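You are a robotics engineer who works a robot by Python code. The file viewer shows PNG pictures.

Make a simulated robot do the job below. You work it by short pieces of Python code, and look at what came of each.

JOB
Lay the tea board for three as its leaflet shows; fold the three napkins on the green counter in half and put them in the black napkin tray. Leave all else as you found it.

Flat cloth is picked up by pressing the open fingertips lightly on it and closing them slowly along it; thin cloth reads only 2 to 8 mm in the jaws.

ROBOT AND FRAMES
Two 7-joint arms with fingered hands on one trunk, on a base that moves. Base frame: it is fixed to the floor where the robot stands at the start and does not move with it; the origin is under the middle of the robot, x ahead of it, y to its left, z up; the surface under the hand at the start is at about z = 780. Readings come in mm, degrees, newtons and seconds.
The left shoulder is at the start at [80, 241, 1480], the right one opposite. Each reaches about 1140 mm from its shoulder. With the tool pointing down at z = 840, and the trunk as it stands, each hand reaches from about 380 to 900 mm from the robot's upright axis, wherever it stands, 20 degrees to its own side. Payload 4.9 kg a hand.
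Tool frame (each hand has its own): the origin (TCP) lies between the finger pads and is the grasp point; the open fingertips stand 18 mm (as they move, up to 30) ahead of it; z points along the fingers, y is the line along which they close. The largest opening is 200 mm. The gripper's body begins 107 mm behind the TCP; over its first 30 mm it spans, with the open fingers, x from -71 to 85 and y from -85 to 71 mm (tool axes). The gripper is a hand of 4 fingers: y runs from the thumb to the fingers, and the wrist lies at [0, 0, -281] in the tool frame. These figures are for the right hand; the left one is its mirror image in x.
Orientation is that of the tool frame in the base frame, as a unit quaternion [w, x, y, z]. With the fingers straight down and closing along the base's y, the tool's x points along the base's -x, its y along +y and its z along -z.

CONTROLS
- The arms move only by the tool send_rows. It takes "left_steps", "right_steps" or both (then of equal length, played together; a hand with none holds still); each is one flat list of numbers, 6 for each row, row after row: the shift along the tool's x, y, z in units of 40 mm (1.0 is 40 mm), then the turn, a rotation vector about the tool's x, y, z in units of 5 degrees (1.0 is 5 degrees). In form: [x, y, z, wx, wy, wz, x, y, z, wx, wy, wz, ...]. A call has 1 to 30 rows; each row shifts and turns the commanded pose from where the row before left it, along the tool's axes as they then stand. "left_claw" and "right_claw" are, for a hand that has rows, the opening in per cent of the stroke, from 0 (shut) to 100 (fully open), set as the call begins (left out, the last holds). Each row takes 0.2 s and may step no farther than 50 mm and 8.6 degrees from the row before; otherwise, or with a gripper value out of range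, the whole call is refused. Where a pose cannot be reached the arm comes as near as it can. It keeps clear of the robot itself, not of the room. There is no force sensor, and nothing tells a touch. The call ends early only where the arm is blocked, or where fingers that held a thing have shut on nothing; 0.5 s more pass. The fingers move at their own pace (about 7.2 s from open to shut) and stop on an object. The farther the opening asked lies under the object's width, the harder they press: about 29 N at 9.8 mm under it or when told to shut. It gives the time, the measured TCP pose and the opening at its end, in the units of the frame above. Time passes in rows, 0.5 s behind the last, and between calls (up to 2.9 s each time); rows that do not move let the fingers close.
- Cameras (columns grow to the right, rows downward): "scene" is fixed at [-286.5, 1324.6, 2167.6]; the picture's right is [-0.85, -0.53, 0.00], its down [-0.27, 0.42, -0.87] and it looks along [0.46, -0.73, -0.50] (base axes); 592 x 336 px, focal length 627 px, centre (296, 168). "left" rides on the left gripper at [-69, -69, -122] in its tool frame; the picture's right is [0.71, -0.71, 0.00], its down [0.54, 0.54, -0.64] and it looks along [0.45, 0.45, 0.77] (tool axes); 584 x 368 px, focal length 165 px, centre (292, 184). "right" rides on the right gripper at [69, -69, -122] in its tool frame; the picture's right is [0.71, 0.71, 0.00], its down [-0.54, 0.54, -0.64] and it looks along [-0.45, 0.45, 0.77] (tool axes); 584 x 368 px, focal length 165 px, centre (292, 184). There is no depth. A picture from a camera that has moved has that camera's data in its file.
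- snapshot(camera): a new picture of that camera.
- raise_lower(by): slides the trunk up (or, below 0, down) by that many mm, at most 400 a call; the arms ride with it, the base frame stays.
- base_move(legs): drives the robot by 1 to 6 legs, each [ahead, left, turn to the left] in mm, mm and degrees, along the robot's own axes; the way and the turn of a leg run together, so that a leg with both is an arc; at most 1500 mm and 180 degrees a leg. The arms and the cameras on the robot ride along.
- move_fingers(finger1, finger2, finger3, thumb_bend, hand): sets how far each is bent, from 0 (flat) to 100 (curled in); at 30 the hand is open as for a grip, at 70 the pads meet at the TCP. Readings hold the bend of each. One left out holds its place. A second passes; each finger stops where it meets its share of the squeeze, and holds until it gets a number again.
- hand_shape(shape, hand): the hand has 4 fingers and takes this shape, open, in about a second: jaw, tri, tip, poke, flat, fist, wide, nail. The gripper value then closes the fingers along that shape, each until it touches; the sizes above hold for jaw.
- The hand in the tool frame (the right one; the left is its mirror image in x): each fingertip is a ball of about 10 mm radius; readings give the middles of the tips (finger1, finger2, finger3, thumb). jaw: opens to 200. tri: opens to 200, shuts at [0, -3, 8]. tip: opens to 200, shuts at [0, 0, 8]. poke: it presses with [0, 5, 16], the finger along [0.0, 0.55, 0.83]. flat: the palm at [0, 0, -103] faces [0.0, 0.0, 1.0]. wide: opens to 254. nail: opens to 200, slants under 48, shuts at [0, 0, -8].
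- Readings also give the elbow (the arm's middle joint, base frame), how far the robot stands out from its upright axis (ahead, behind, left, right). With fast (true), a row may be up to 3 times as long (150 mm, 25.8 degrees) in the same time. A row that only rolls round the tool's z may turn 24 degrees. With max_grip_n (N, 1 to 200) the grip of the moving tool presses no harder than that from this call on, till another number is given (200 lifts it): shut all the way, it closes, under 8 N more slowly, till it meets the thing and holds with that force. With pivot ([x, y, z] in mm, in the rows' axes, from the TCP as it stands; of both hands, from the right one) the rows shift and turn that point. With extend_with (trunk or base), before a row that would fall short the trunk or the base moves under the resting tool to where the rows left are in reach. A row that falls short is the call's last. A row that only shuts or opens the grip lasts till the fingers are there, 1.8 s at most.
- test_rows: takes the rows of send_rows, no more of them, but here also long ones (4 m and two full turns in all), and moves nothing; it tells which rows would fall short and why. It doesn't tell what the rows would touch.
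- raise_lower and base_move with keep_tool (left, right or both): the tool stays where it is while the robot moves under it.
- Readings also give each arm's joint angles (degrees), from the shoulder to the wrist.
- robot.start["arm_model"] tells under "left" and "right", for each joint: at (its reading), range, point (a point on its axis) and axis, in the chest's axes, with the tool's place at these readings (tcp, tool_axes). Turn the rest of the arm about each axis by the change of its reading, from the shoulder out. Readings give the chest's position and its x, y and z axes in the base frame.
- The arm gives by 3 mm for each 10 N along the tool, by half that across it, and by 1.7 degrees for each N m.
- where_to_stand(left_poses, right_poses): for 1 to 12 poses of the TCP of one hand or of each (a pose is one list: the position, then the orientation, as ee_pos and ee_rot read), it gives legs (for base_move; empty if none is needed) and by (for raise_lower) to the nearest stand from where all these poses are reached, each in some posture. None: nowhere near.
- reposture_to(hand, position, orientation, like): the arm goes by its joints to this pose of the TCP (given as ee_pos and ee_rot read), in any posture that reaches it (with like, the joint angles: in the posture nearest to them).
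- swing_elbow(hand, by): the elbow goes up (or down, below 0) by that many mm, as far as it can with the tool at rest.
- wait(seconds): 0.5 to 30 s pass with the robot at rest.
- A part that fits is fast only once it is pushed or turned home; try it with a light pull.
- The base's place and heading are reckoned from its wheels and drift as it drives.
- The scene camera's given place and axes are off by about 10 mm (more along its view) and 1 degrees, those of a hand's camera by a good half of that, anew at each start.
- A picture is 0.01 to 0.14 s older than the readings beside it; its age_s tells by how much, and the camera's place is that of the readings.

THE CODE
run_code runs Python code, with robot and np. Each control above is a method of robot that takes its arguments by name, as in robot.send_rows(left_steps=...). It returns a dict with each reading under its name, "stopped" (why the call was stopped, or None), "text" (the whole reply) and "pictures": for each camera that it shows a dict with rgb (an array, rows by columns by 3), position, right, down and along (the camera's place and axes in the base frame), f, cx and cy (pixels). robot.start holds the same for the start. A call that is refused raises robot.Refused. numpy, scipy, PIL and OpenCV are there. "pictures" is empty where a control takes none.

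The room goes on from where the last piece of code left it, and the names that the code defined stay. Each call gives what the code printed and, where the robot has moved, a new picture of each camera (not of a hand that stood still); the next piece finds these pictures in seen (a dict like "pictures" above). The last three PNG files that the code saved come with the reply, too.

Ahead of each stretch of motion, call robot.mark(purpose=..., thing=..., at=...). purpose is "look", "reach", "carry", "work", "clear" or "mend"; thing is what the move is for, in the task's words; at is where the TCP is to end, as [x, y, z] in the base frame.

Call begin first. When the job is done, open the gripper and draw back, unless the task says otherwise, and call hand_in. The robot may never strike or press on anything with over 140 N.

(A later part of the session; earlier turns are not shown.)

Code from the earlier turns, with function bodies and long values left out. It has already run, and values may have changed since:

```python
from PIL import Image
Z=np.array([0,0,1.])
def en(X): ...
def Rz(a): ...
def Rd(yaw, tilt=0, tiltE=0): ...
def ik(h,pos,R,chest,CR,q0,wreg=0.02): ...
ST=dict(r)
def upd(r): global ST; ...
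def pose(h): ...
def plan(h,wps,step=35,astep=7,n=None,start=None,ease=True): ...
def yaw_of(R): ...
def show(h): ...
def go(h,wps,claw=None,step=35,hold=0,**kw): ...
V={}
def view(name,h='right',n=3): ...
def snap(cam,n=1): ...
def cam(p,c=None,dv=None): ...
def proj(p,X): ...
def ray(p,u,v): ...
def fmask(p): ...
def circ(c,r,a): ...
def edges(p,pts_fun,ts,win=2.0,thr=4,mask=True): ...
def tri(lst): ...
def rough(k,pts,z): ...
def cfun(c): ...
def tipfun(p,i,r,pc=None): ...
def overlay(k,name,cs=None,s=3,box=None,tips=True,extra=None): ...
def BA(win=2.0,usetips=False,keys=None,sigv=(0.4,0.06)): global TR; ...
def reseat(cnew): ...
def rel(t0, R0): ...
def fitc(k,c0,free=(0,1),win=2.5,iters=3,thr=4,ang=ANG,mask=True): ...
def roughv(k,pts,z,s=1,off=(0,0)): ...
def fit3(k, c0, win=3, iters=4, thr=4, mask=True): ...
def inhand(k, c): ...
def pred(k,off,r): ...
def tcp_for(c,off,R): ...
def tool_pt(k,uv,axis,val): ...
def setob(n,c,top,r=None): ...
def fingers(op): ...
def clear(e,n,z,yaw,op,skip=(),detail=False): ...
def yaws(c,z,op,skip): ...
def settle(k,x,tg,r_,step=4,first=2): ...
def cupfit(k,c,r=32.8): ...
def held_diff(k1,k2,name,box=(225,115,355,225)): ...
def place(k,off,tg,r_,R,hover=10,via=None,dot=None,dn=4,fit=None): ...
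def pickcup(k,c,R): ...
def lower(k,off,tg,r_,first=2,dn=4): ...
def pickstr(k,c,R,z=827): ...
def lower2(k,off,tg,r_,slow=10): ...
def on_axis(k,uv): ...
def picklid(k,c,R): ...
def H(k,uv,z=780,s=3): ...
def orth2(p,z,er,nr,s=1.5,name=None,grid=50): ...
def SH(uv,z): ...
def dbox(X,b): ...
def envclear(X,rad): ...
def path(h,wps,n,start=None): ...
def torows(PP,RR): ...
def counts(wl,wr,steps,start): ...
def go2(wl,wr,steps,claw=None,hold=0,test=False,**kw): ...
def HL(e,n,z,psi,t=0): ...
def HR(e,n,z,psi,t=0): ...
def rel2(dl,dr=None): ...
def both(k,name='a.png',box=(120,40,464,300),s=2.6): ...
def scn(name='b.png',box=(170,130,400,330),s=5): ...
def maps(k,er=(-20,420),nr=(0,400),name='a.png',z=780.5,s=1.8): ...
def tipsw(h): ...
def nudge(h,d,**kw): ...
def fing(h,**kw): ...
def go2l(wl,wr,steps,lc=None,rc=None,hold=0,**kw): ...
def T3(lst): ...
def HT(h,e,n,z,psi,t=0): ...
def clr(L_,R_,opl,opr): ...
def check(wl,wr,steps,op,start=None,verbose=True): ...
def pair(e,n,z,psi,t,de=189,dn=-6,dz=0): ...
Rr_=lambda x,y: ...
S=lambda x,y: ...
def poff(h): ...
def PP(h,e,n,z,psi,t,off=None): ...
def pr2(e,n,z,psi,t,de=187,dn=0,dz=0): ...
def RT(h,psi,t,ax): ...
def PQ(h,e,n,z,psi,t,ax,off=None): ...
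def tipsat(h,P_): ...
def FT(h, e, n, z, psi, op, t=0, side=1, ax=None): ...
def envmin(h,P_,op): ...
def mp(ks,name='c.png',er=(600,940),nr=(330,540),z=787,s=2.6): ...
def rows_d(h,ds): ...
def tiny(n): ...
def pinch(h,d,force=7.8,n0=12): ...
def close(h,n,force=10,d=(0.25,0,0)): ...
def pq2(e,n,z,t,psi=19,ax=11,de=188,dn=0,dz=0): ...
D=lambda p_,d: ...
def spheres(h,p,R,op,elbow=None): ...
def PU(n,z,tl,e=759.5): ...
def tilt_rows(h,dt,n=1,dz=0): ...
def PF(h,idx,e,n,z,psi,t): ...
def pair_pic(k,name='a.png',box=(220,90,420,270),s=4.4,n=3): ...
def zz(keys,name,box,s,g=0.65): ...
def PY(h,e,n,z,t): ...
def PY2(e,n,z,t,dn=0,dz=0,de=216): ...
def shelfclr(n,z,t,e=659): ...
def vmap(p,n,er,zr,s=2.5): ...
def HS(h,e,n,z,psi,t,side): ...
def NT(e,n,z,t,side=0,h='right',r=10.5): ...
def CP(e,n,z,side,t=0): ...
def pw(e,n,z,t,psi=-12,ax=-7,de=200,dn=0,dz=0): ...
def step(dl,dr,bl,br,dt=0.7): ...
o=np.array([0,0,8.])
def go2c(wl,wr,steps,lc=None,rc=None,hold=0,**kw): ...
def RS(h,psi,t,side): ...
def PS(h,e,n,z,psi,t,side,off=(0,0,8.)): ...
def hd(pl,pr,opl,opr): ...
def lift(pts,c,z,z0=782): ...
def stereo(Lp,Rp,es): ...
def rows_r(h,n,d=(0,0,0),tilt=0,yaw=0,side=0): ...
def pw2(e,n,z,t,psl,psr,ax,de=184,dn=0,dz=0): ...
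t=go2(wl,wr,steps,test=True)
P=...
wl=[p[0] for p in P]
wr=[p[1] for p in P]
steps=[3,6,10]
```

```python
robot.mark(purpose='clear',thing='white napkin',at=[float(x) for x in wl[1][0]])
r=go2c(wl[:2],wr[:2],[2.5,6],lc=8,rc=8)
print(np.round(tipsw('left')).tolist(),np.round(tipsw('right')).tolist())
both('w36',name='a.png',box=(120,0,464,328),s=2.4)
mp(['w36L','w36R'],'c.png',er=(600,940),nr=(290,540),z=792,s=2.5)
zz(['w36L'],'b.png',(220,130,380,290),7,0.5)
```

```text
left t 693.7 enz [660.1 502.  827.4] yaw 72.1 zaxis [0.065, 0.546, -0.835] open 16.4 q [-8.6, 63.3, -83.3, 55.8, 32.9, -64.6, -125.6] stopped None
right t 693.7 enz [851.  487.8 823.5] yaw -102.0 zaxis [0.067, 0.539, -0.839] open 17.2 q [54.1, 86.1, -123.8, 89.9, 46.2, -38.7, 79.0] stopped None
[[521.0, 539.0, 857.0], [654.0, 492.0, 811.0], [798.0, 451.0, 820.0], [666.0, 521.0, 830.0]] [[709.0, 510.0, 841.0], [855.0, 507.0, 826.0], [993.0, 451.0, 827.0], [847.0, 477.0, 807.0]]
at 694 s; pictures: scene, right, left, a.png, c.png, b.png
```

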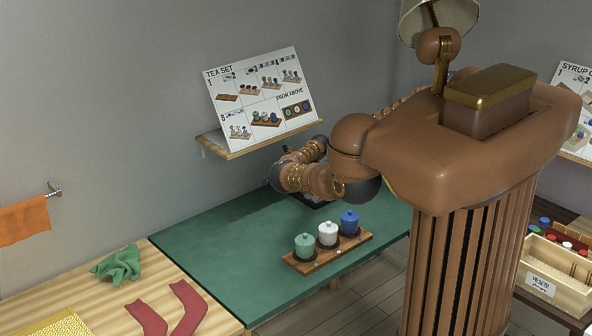

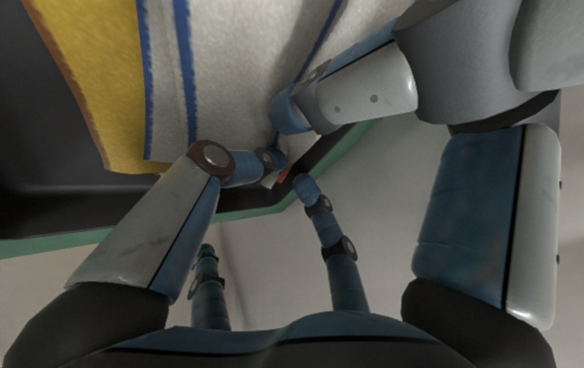

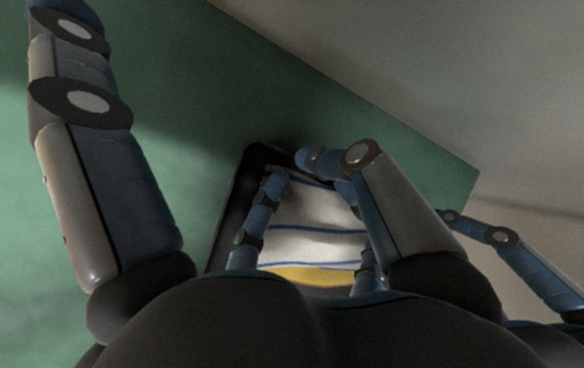

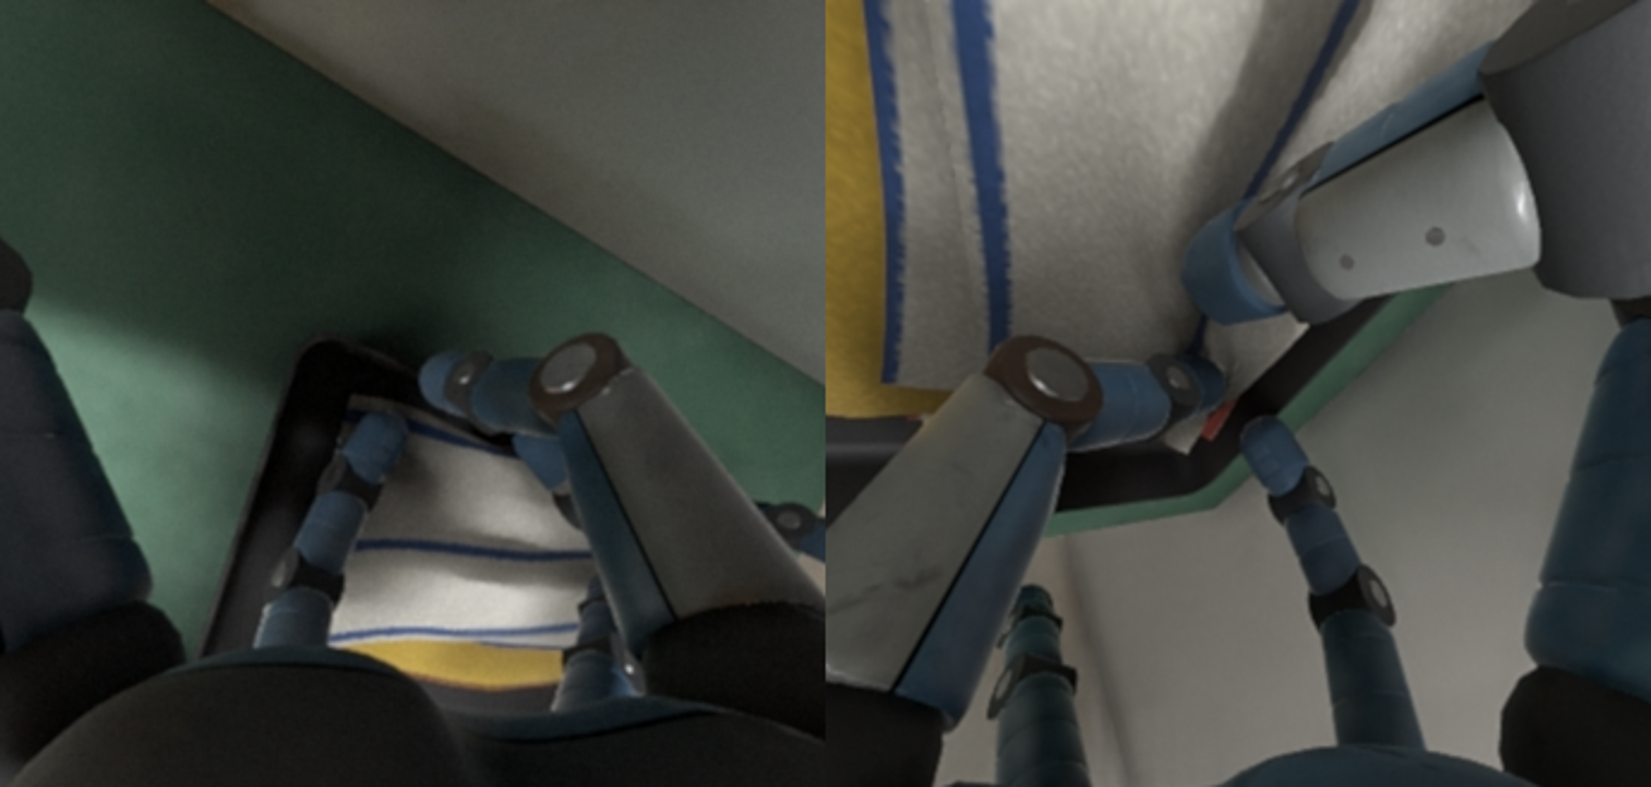

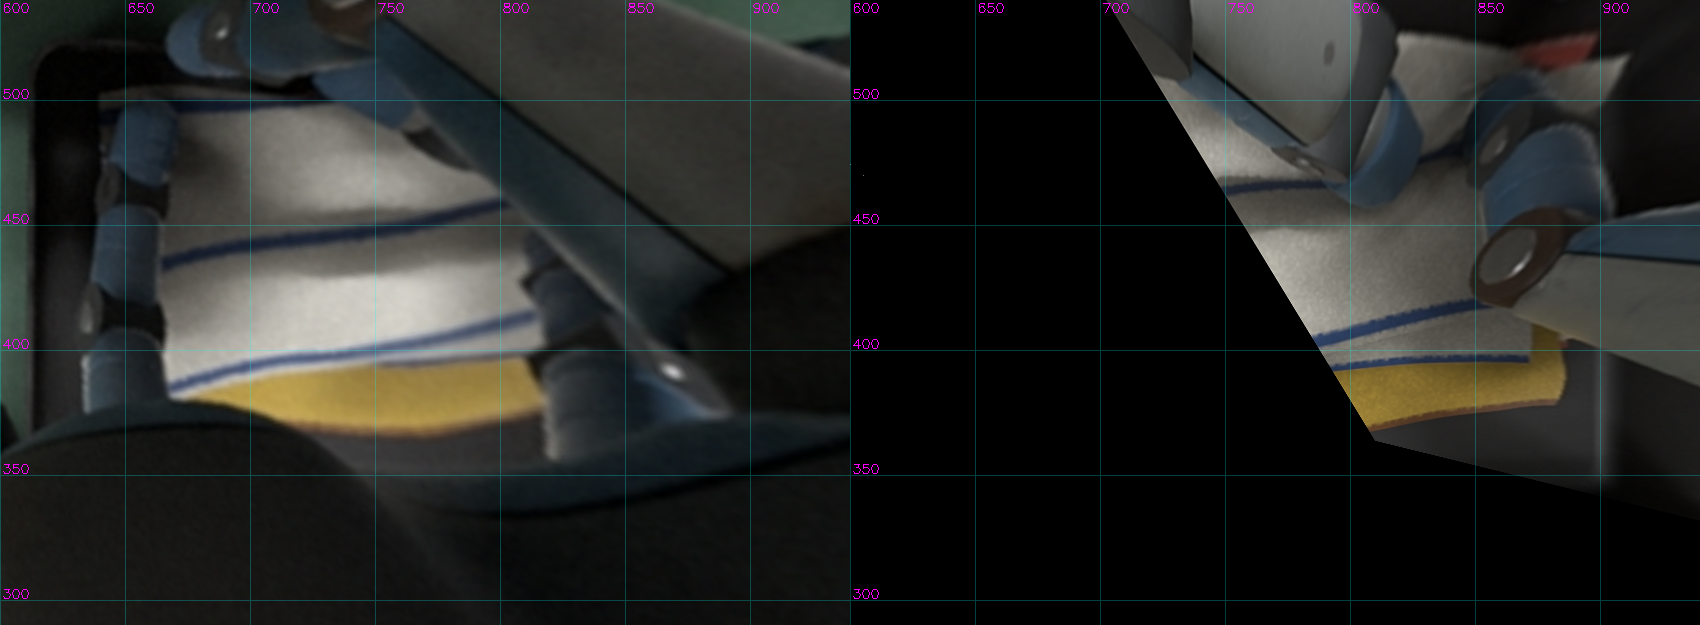

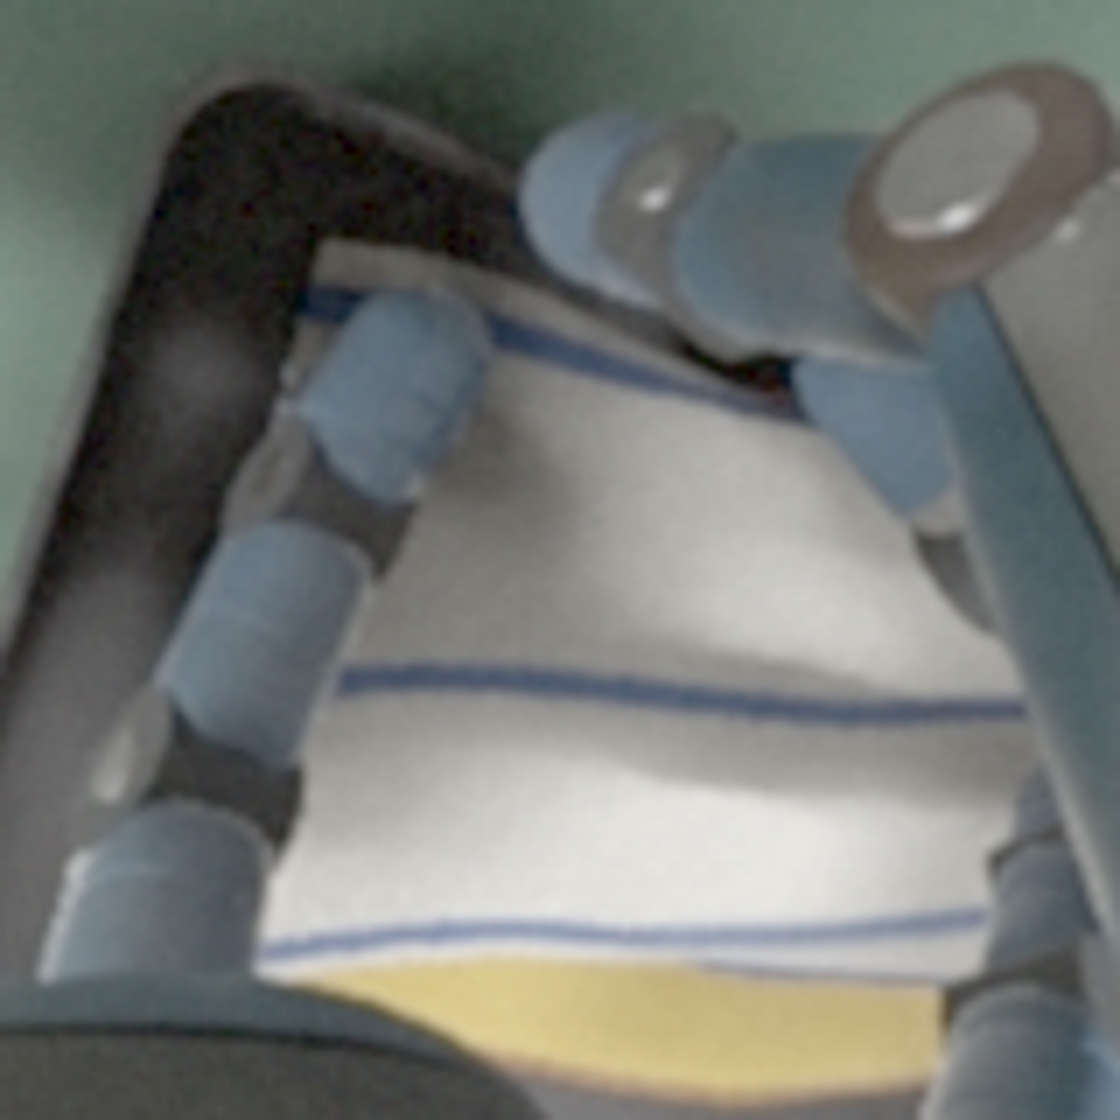

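```python
wl=[PQ('left',654,502,846,-20,33,-7,o),PQ('left',590,440,895,-20,27,-7,o),PQ('left',480,370,925,-18,18,-7,o)]
wr=[PQ('right',856,493,846,-13,33,-7,o),PQ('right',858,475,880,-8,18,-5,o),HS('right',850,455,880,0,0,4)]
steps=[12,25,25]
T=check(wl,wr,steps,(16,50))
t=go2(wl,wr,steps,test=True); print(t[:200])
```

```text
rows [3, 5, 6] {('left', 'trF'): (10.8, 0), ('left', 'trL'): (14.7, 0), ('right', 'trF'): (16.2, 0), ('left', 'shelf'): (-0.6, 14)} hands [4, 7, 10, 13, 24, 29, 37, 48, 60, 76, 91, 103, 116, 130, 144] {'left': [21.0, 63.0, -84.0, 99.0, 47.0, -93.0, -125.0], 'right': [47.0, 89.0, -116.0, 69.0, 103.0, -64.0, 19.0]}
every row is in reach
left fingertips at the last pose, as now bent (base frame): [[904.0, -258.0, 954.0], [814.0, -371.0, 919.0], [740.0, -499.0, 937.0], [842.0, -391.0, 930.0]]
right fingertips at t
at 694 s; pictures: scene
```

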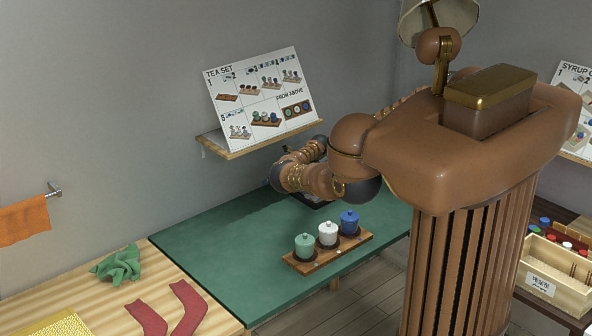

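```python
wl=[PQ('left',654,502,846,-20,33,-7,o),PQ('left',590,435,880,-20,27,-7,o),PQ('left',480,350,900,-18,18,-7,o)]
T=check(wl,wr,steps,(16,50))
t=go2(wl,wr,steps,test=True); print(t[:30])
if t.startswith('every'):
    robot.mark(purpose='clear',thing='white napkin',at=[float(x) for x in wl[-1][0]])
    r=go2c(wl,wr,steps,rc=22)
    view('w37R',n=6); view('w37L','left',n=6)
    zz(['w37L','w37R'],'a.png',(0,0,584,368),1.5,0.6)
    mp(['w37L','w37R'],'c.png',er=(600,940),nr=(320,540),z=790,s=2.5)
    Image.fromarray(orth2(cam(V['w37R']),790,(600,940),(320,540),5)).save('b.png')
```

```text
rows [3, 4, 6] {('left', 'trF'): (10.8, 0), ('left', 'trL'): (14.7, 0), ('right', 'trF'): (16.2, 0), ('left', 'shelf'): (19.0, 3)} hands [4, 7, 10, 13, 26, 36, 51, 69, 87, 103, 116, 129, 143, 158] {'left': [22.0, 61.0, -86.0, 101.0, 45.0, -92.0, -124.0], 'right': [47.0, 89.0, -115.0, 69.0, 103.0, -64.0, 19.0]}
every row is in reach
left fin
left t 697.4 enz [478.4 348.1 907.4] yaw 72.2 zaxis [0.042, 0.303, -0.952] open 16.4 q [22.7, 59.9, -86.0, 102.0, 44.3, -92.2, -124.5] stopped None
right t 697.4 enz [849.1 454.4 880.1] yaw -90.0 zaxis [-0.074, 0.005, -0.997] open 43.7 q [46.9, 90.0, -116.7, 70.8, 103.4, -62.9, 20.3] stopped None
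at 697 s; pictures: scene, right, left, a.png, c.png, b.png
```

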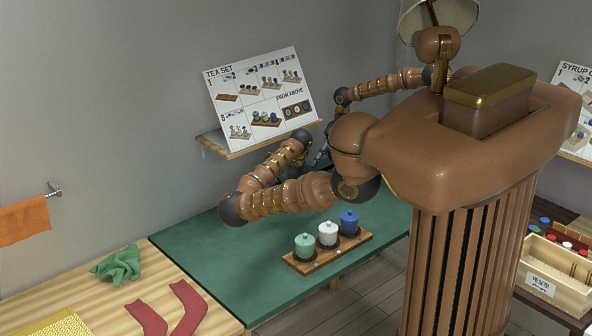

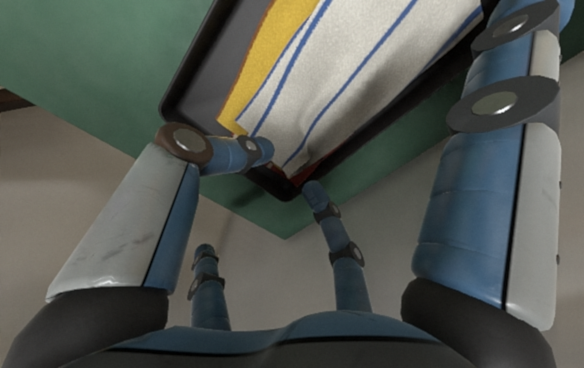

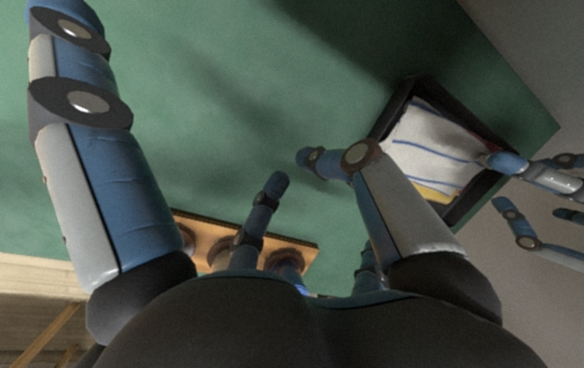

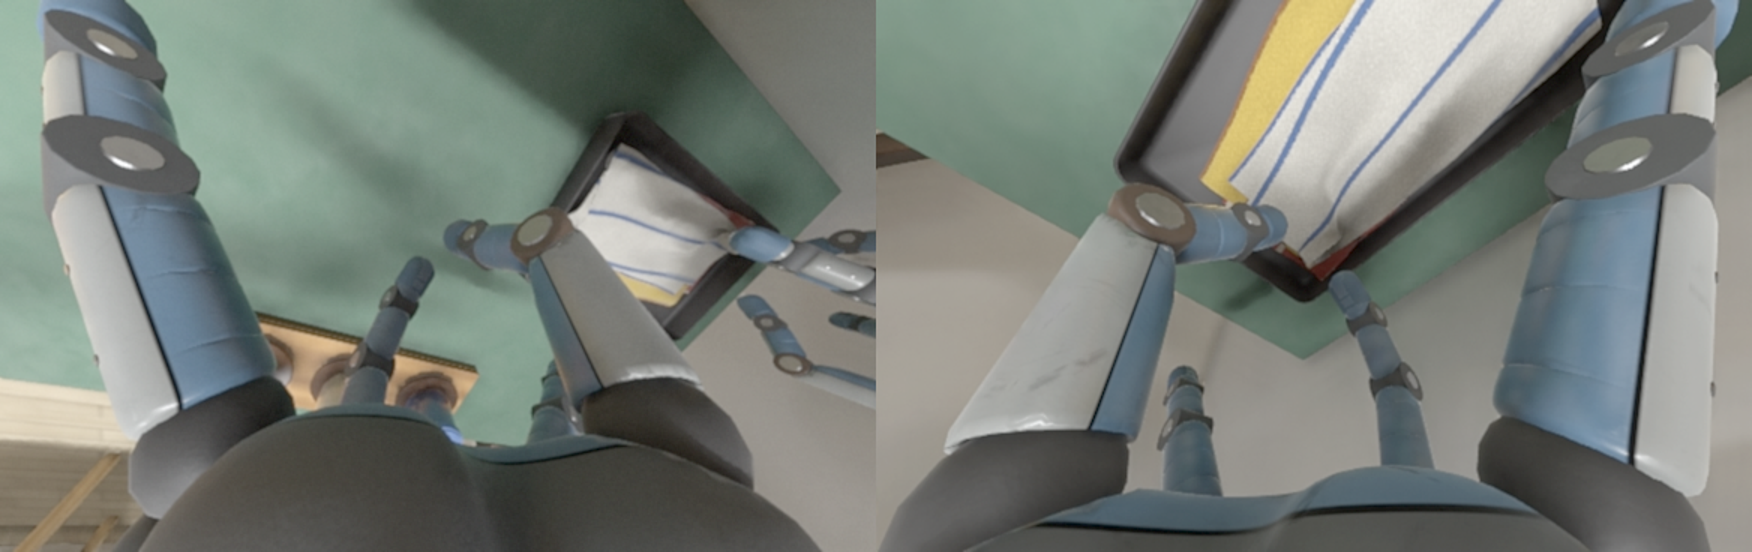

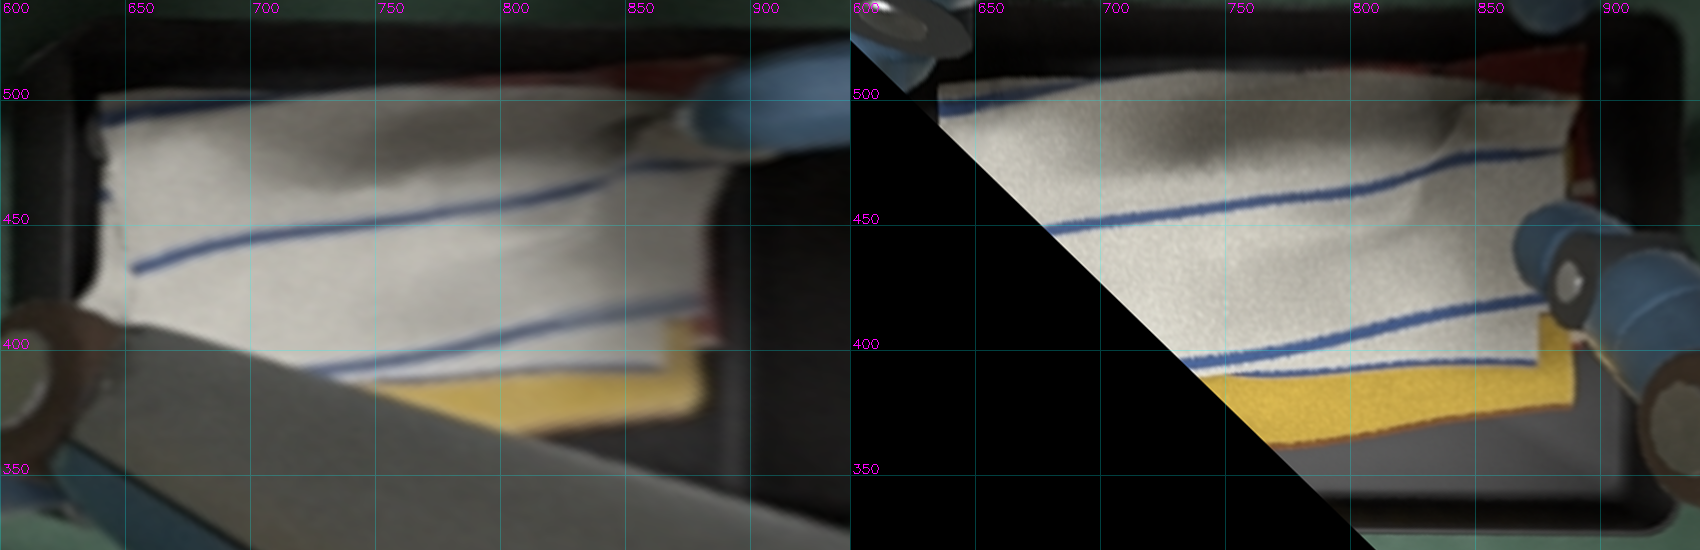

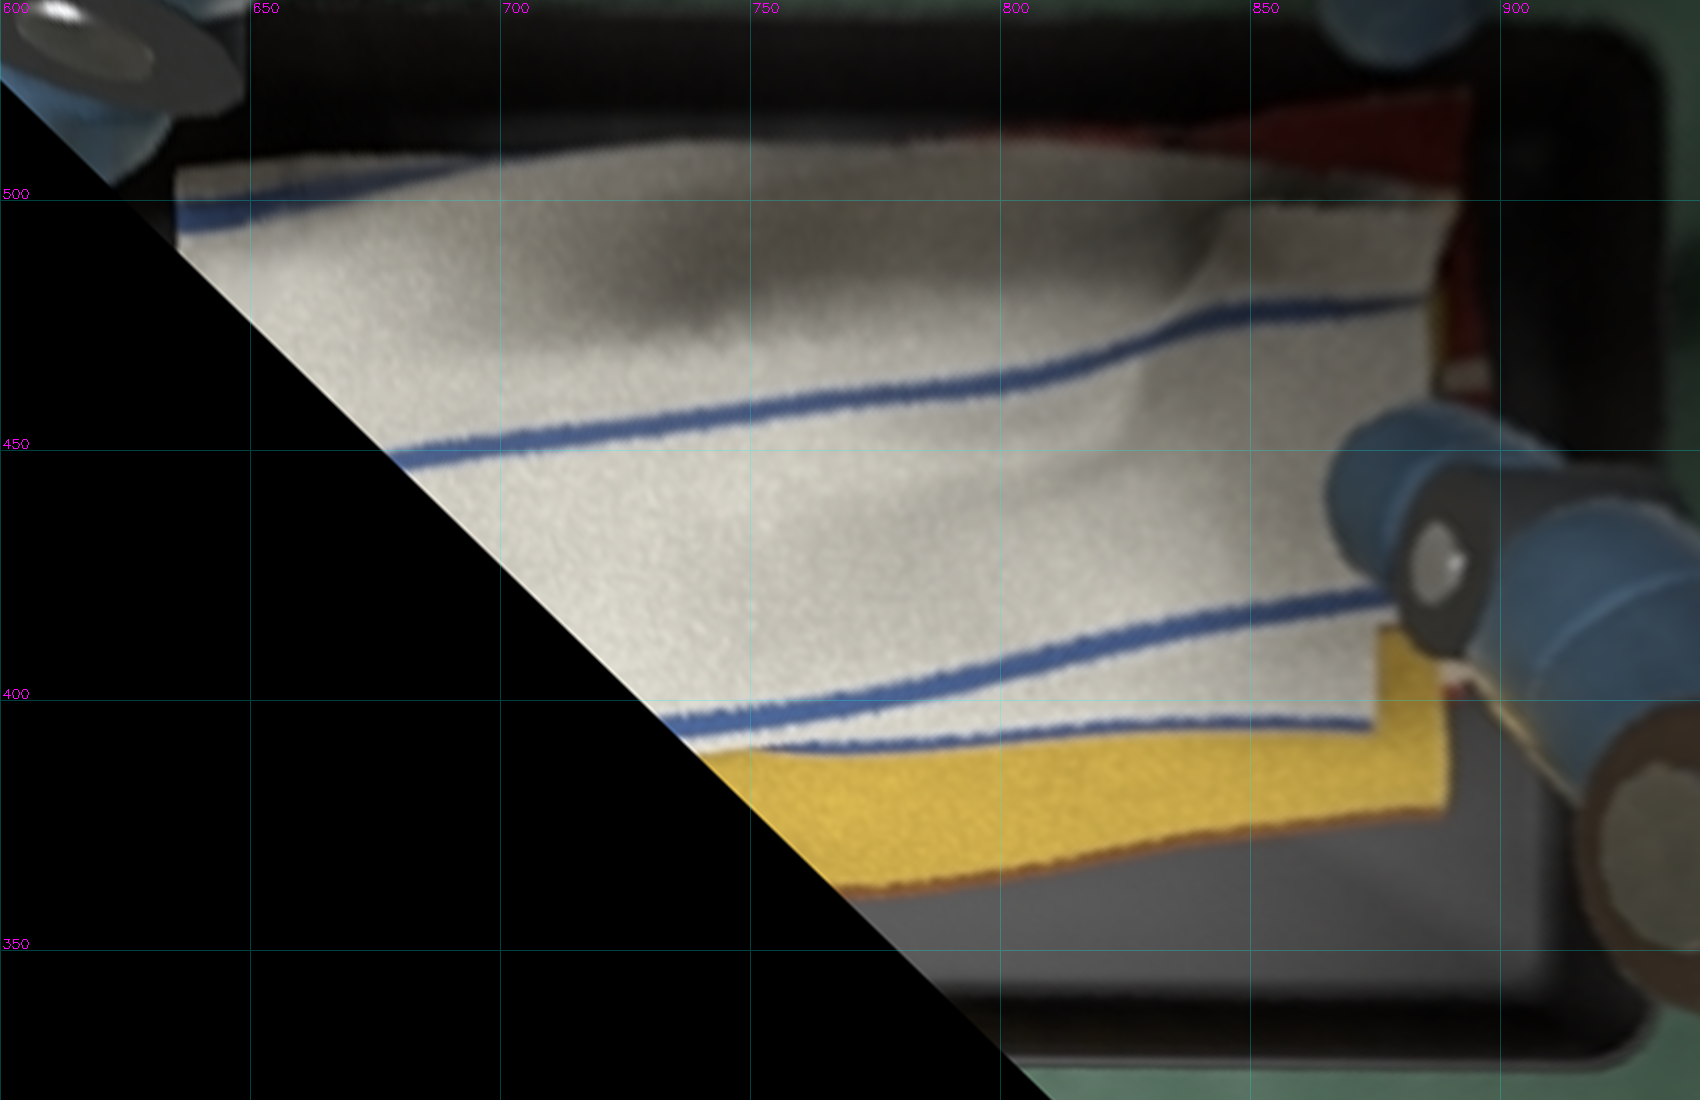

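```python
oT=np.array([0,-20,8.])
w=[PQ('right',865,462,822,0,18,0,oT),PQ('right',865,460,805,0,18,0,oT),PQ('right',863,450,802.5,0,18,0,oT)]
for x in w:
    d=envclear(*spheres('right',x[0],x[1],20,np.array(ST['right_elbow']))); print({k:round(float(v)) for k,v in d.items() if v<30},hd(pose('left'),x,16,20)[0])
rows=plan('right',[(w[0][0],w[0][1],15),(w[1][0],w[1][1],6),(w[2][0],w[2][1],3)],35)
t=robot.test_rows(right_steps=rows)['text']; print(len(rows)//6,t[:40])
if t.startswith('every'):
    robot.mark(purpose='mend',thing='white napkin',at=[float(x) for x in w[-1][0]])
    r=go('right',[(w[0][0],w[0][1],15),(w[1][0],w[1][1],6),(w[2][0],w[2][1],3)],claw=10)
    print(np.round(tipsw('right'),1).tolist())
    view('w38R',n=4); view('w38L','left',n=4)
    zz(['w38R'],'a.png',(100,0,484,260),4,0.6)
    mp(['w38L','w38R'],'c.png',er=(600,940),nr=(320,540),z=790,s=2.5)
```

```text
{'trF': 21} 168.8
{'trF': 12} 167.2
{'trF': 19} 161.7
10 every row is in reach
right fingertips a
right t 699.8 enz [863.4 466.3 816.7] yaw -90.2 zaxis [0.002, 0.307, -0.952] open 19.9 q [50.6, 89.6, -125.5, 81.8, 80.9, -40.0, 40.0] stopped None
[[718.3, 462.7, 829.2], [863.4, 487.7, 815.3], [1009.2, 462.5, 829.4], [863.2, 449.7, 803.3]]
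at 700 s; pictures: scene, right, a.png, c.png
```

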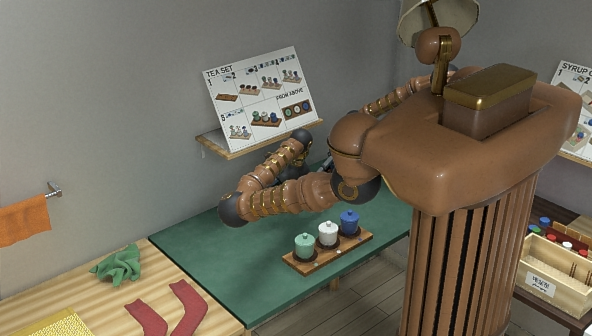

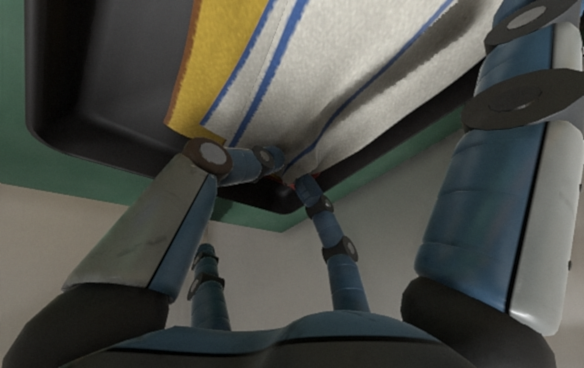

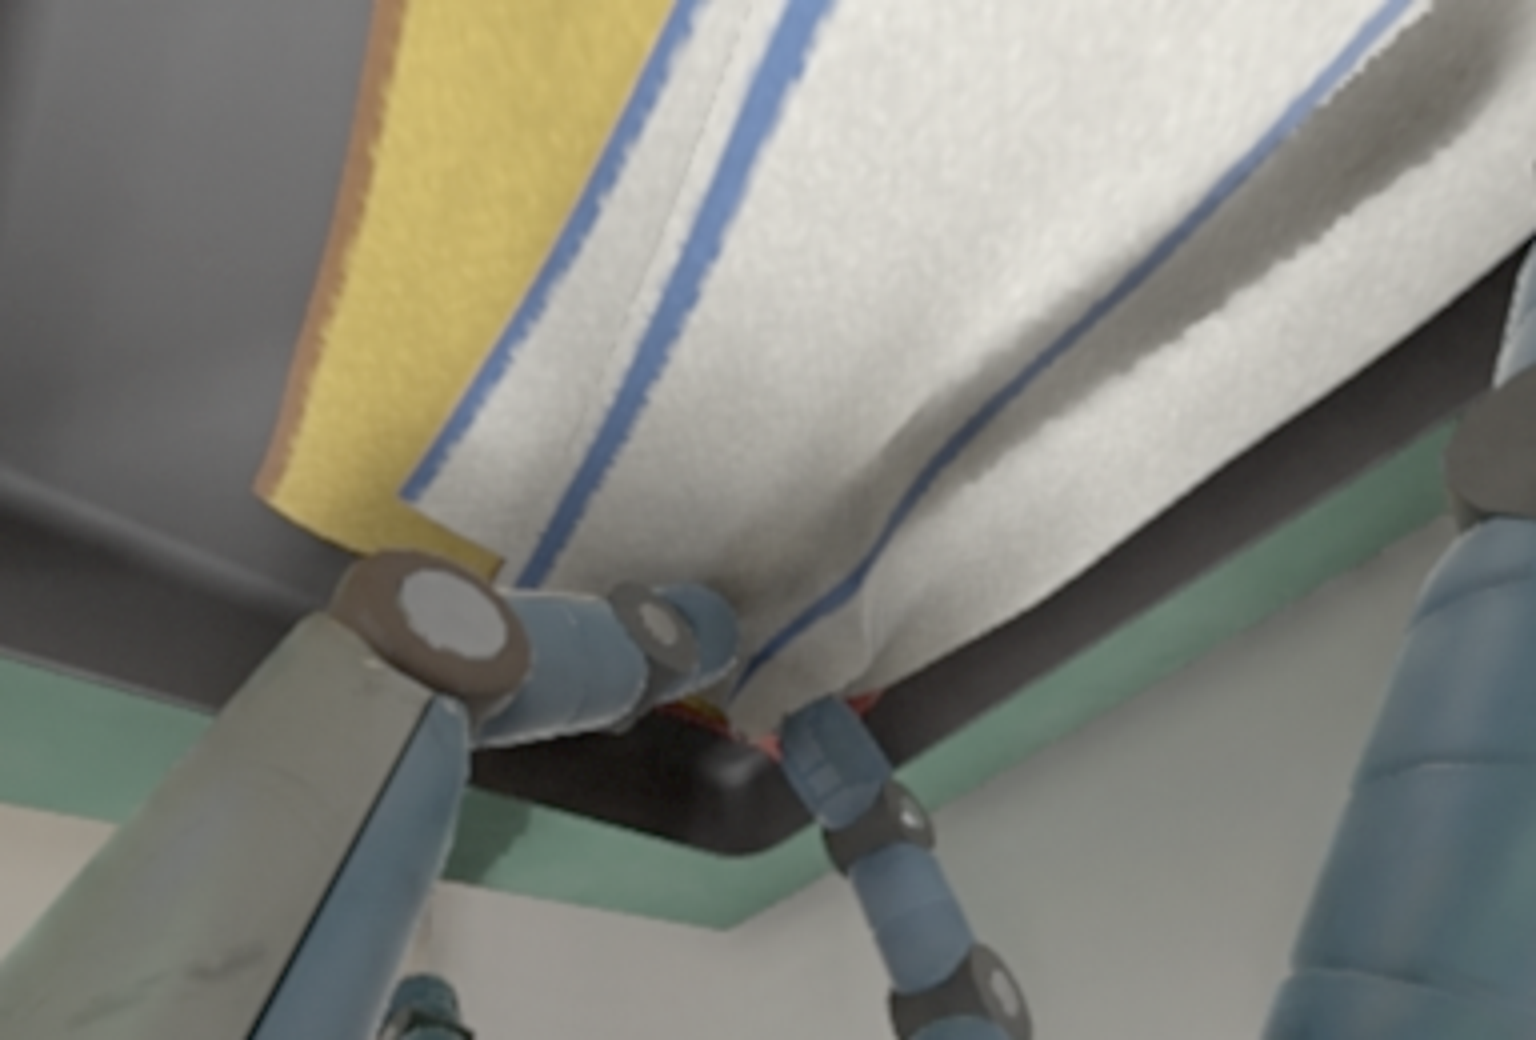

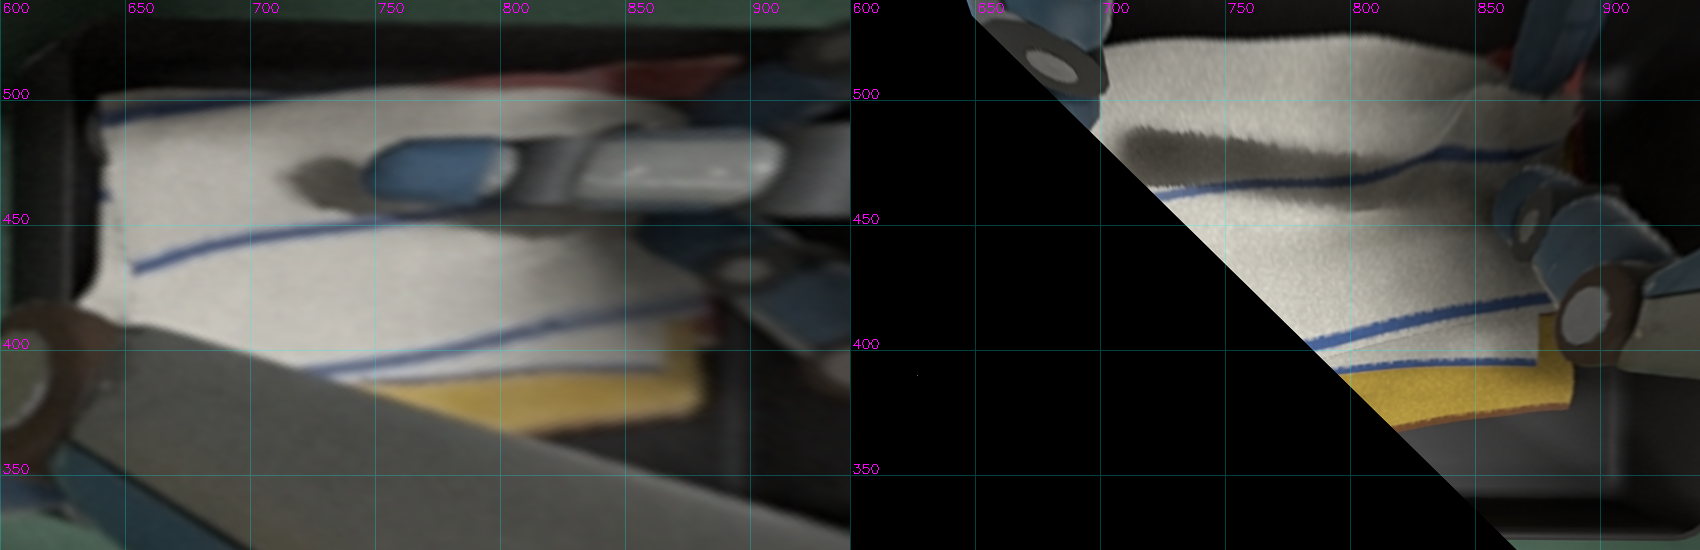

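```python
def look(k,a=True):
    view(k+'R',n=4); view(k+'L','left',n=4)
    if a: zz([k+'R'],'a.png',(100,0,484,260),3,0.6)
    mp([k+'L',k+'R'],'c.png',er=(600,940),nr=(320,540),z=790,s=2.5)
r=upd(robot.send_rows(right_steps=rows_d('right',[(0,-1,-1.2),(0,-2.5,-0.8),(0,-3.5,0)])))
print(np.round(tipsw('right')[3],1).tolist()); look('w39')
```

```text
[862.9, 442.7, 801.6]
at 701 s; pictures: scene, right, a.png, c.png
```

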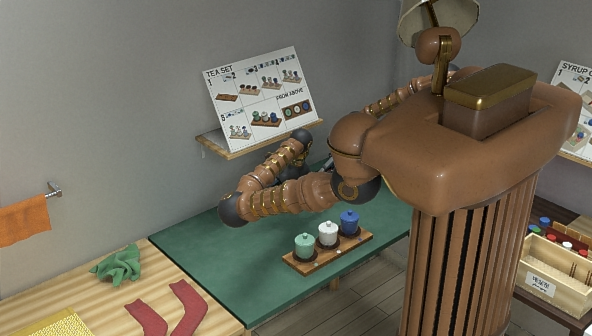

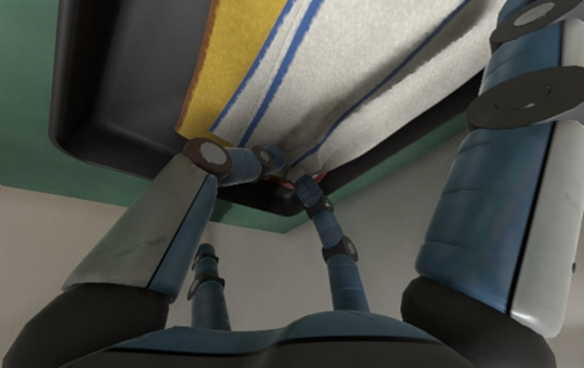

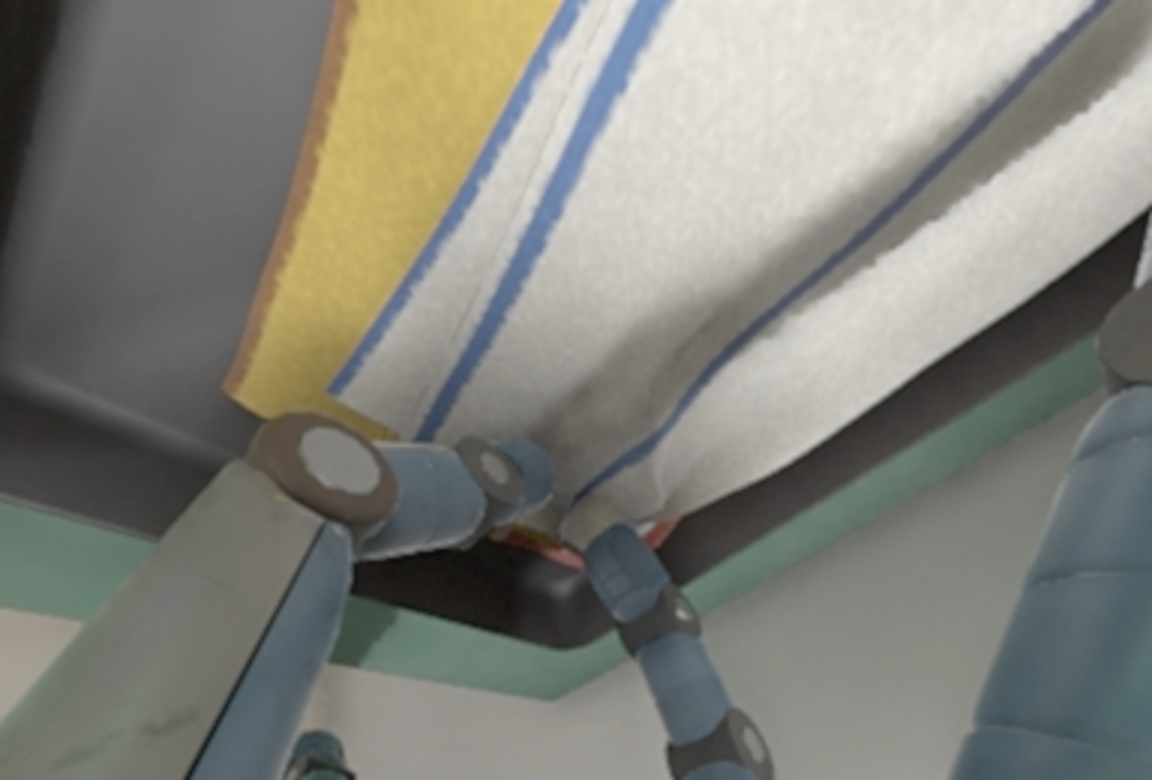

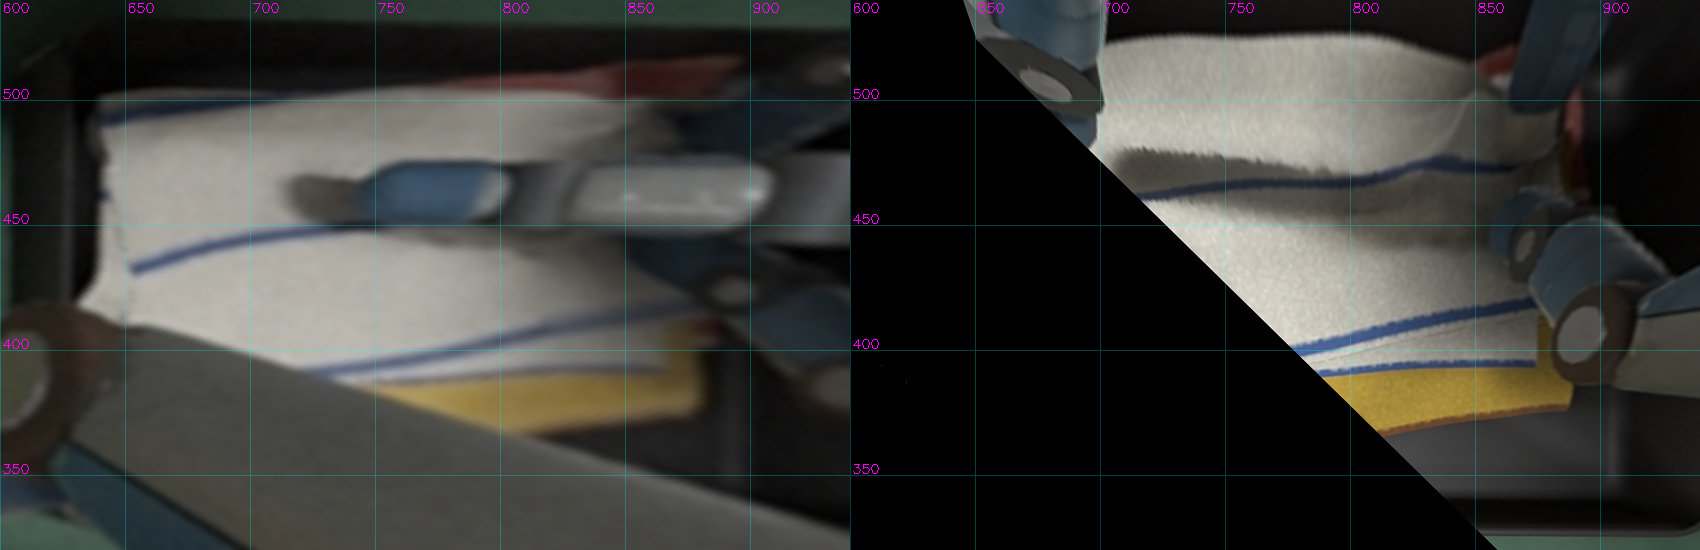

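```python
r=upd(robot.send_rows(right_steps=rows_d('right',[(0,-0.5,-1.4),(0,-2.5,-0.4),(0,-3.5,0),(0,-2.5,0)])))
print(np.round(tipsw('right')[3],1).tolist()); look('w40')
```

```text
[863.2, 434.3, 799.8]
at 702 s; pictures: scene, right, a.png, c.png
```

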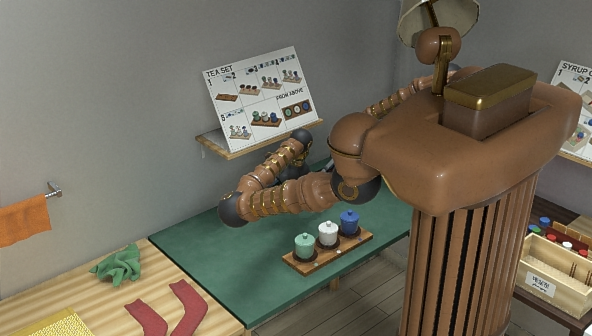

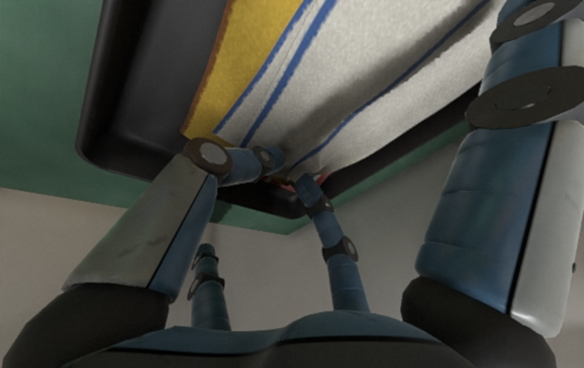

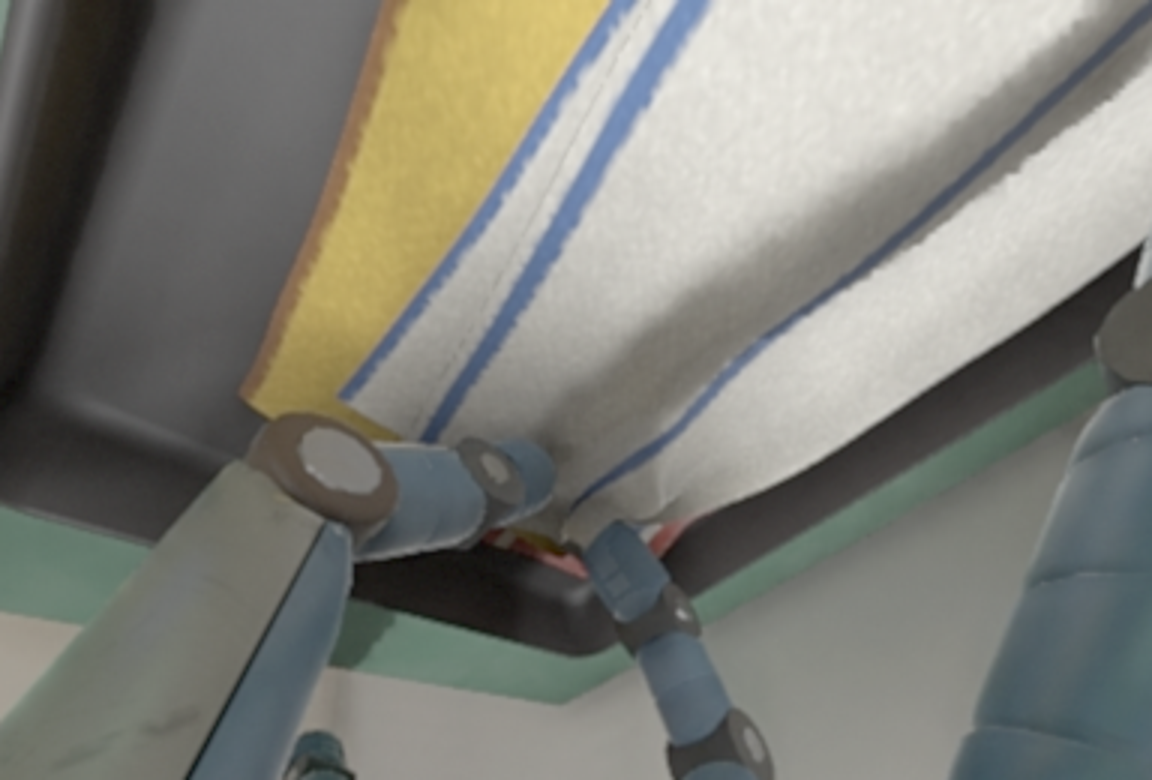

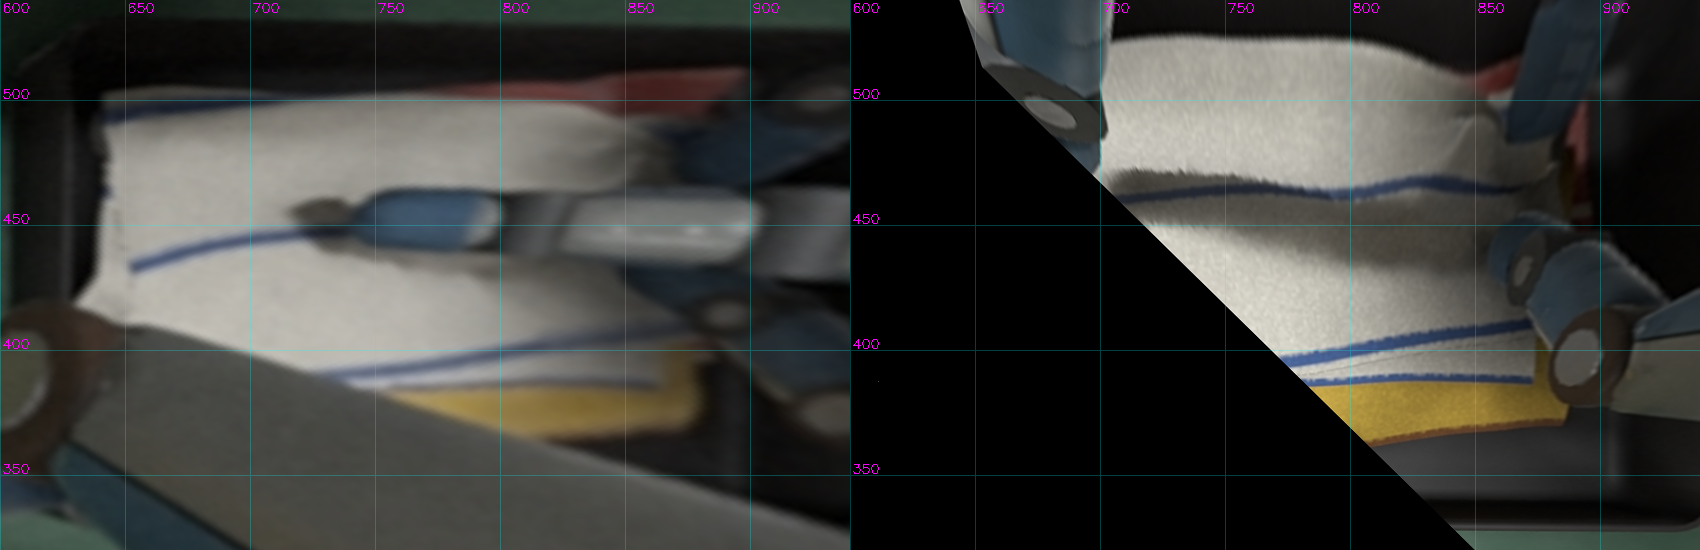

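```python
oF=np.array([0,31,8.])
p0,R0=pose('right')
w=[(p0+Z*9,R0,5),PS('right',866,495,816,-3,2,3,oF)+(8,),PS('right',866,493,805,-3,-2,3,oF)+(6,)]
for x in w:
    d=envclear(*spheres('right',x[0],x[1],42,np.array(ST['right_elbow']))); print({k:round(float(v)) for k,v in d.items() if v<30})
x=PS('right',866,492,796,-3,-2,3,oF); d=envclear(*spheres('right',x[0],x[1],42,np.array(ST['right_elbow']))); print({k:round(float(v)) for k,v in d.items() if v<30})
rows=plan('right',w,35)
t=robot.test_rows(right_steps=rows)['text']; print(len(rows)//6,t[:40])
if t.startswith('every'):
    robot.mark(purpose='mend',thing='white napkin',at=[float(v) for v in x[0]])
    r=go('right',w,claw=21)
    print(np.round(tipsw('right'),1).tolist()); look('w41')
    zz(['w41R'],'b.png',(220,100,400,230),8,0.6)
```

```text
{'trF': 29}
{'trF': 12}
{'trF': 4}
{'trF': -2}
6 every row is in reach
right fingertips a
right t 703.7 enz [864.3 462.  814.8] yaw -92.9 zaxis [-0.051, -0.026, -0.998] open 41.7 q [42.7, 84.6, -119.3, 60.5, 103.7, -62.2, 18.1] stopped None
[[718.9, 469.7, 834.4], [865.7, 490.9, 806.6], [1010.6, 455.6, 820.4], [862.7, 432.4, 808.2]]
at 704 s; pictures: scene, right, a.png, c.png, b.png
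```

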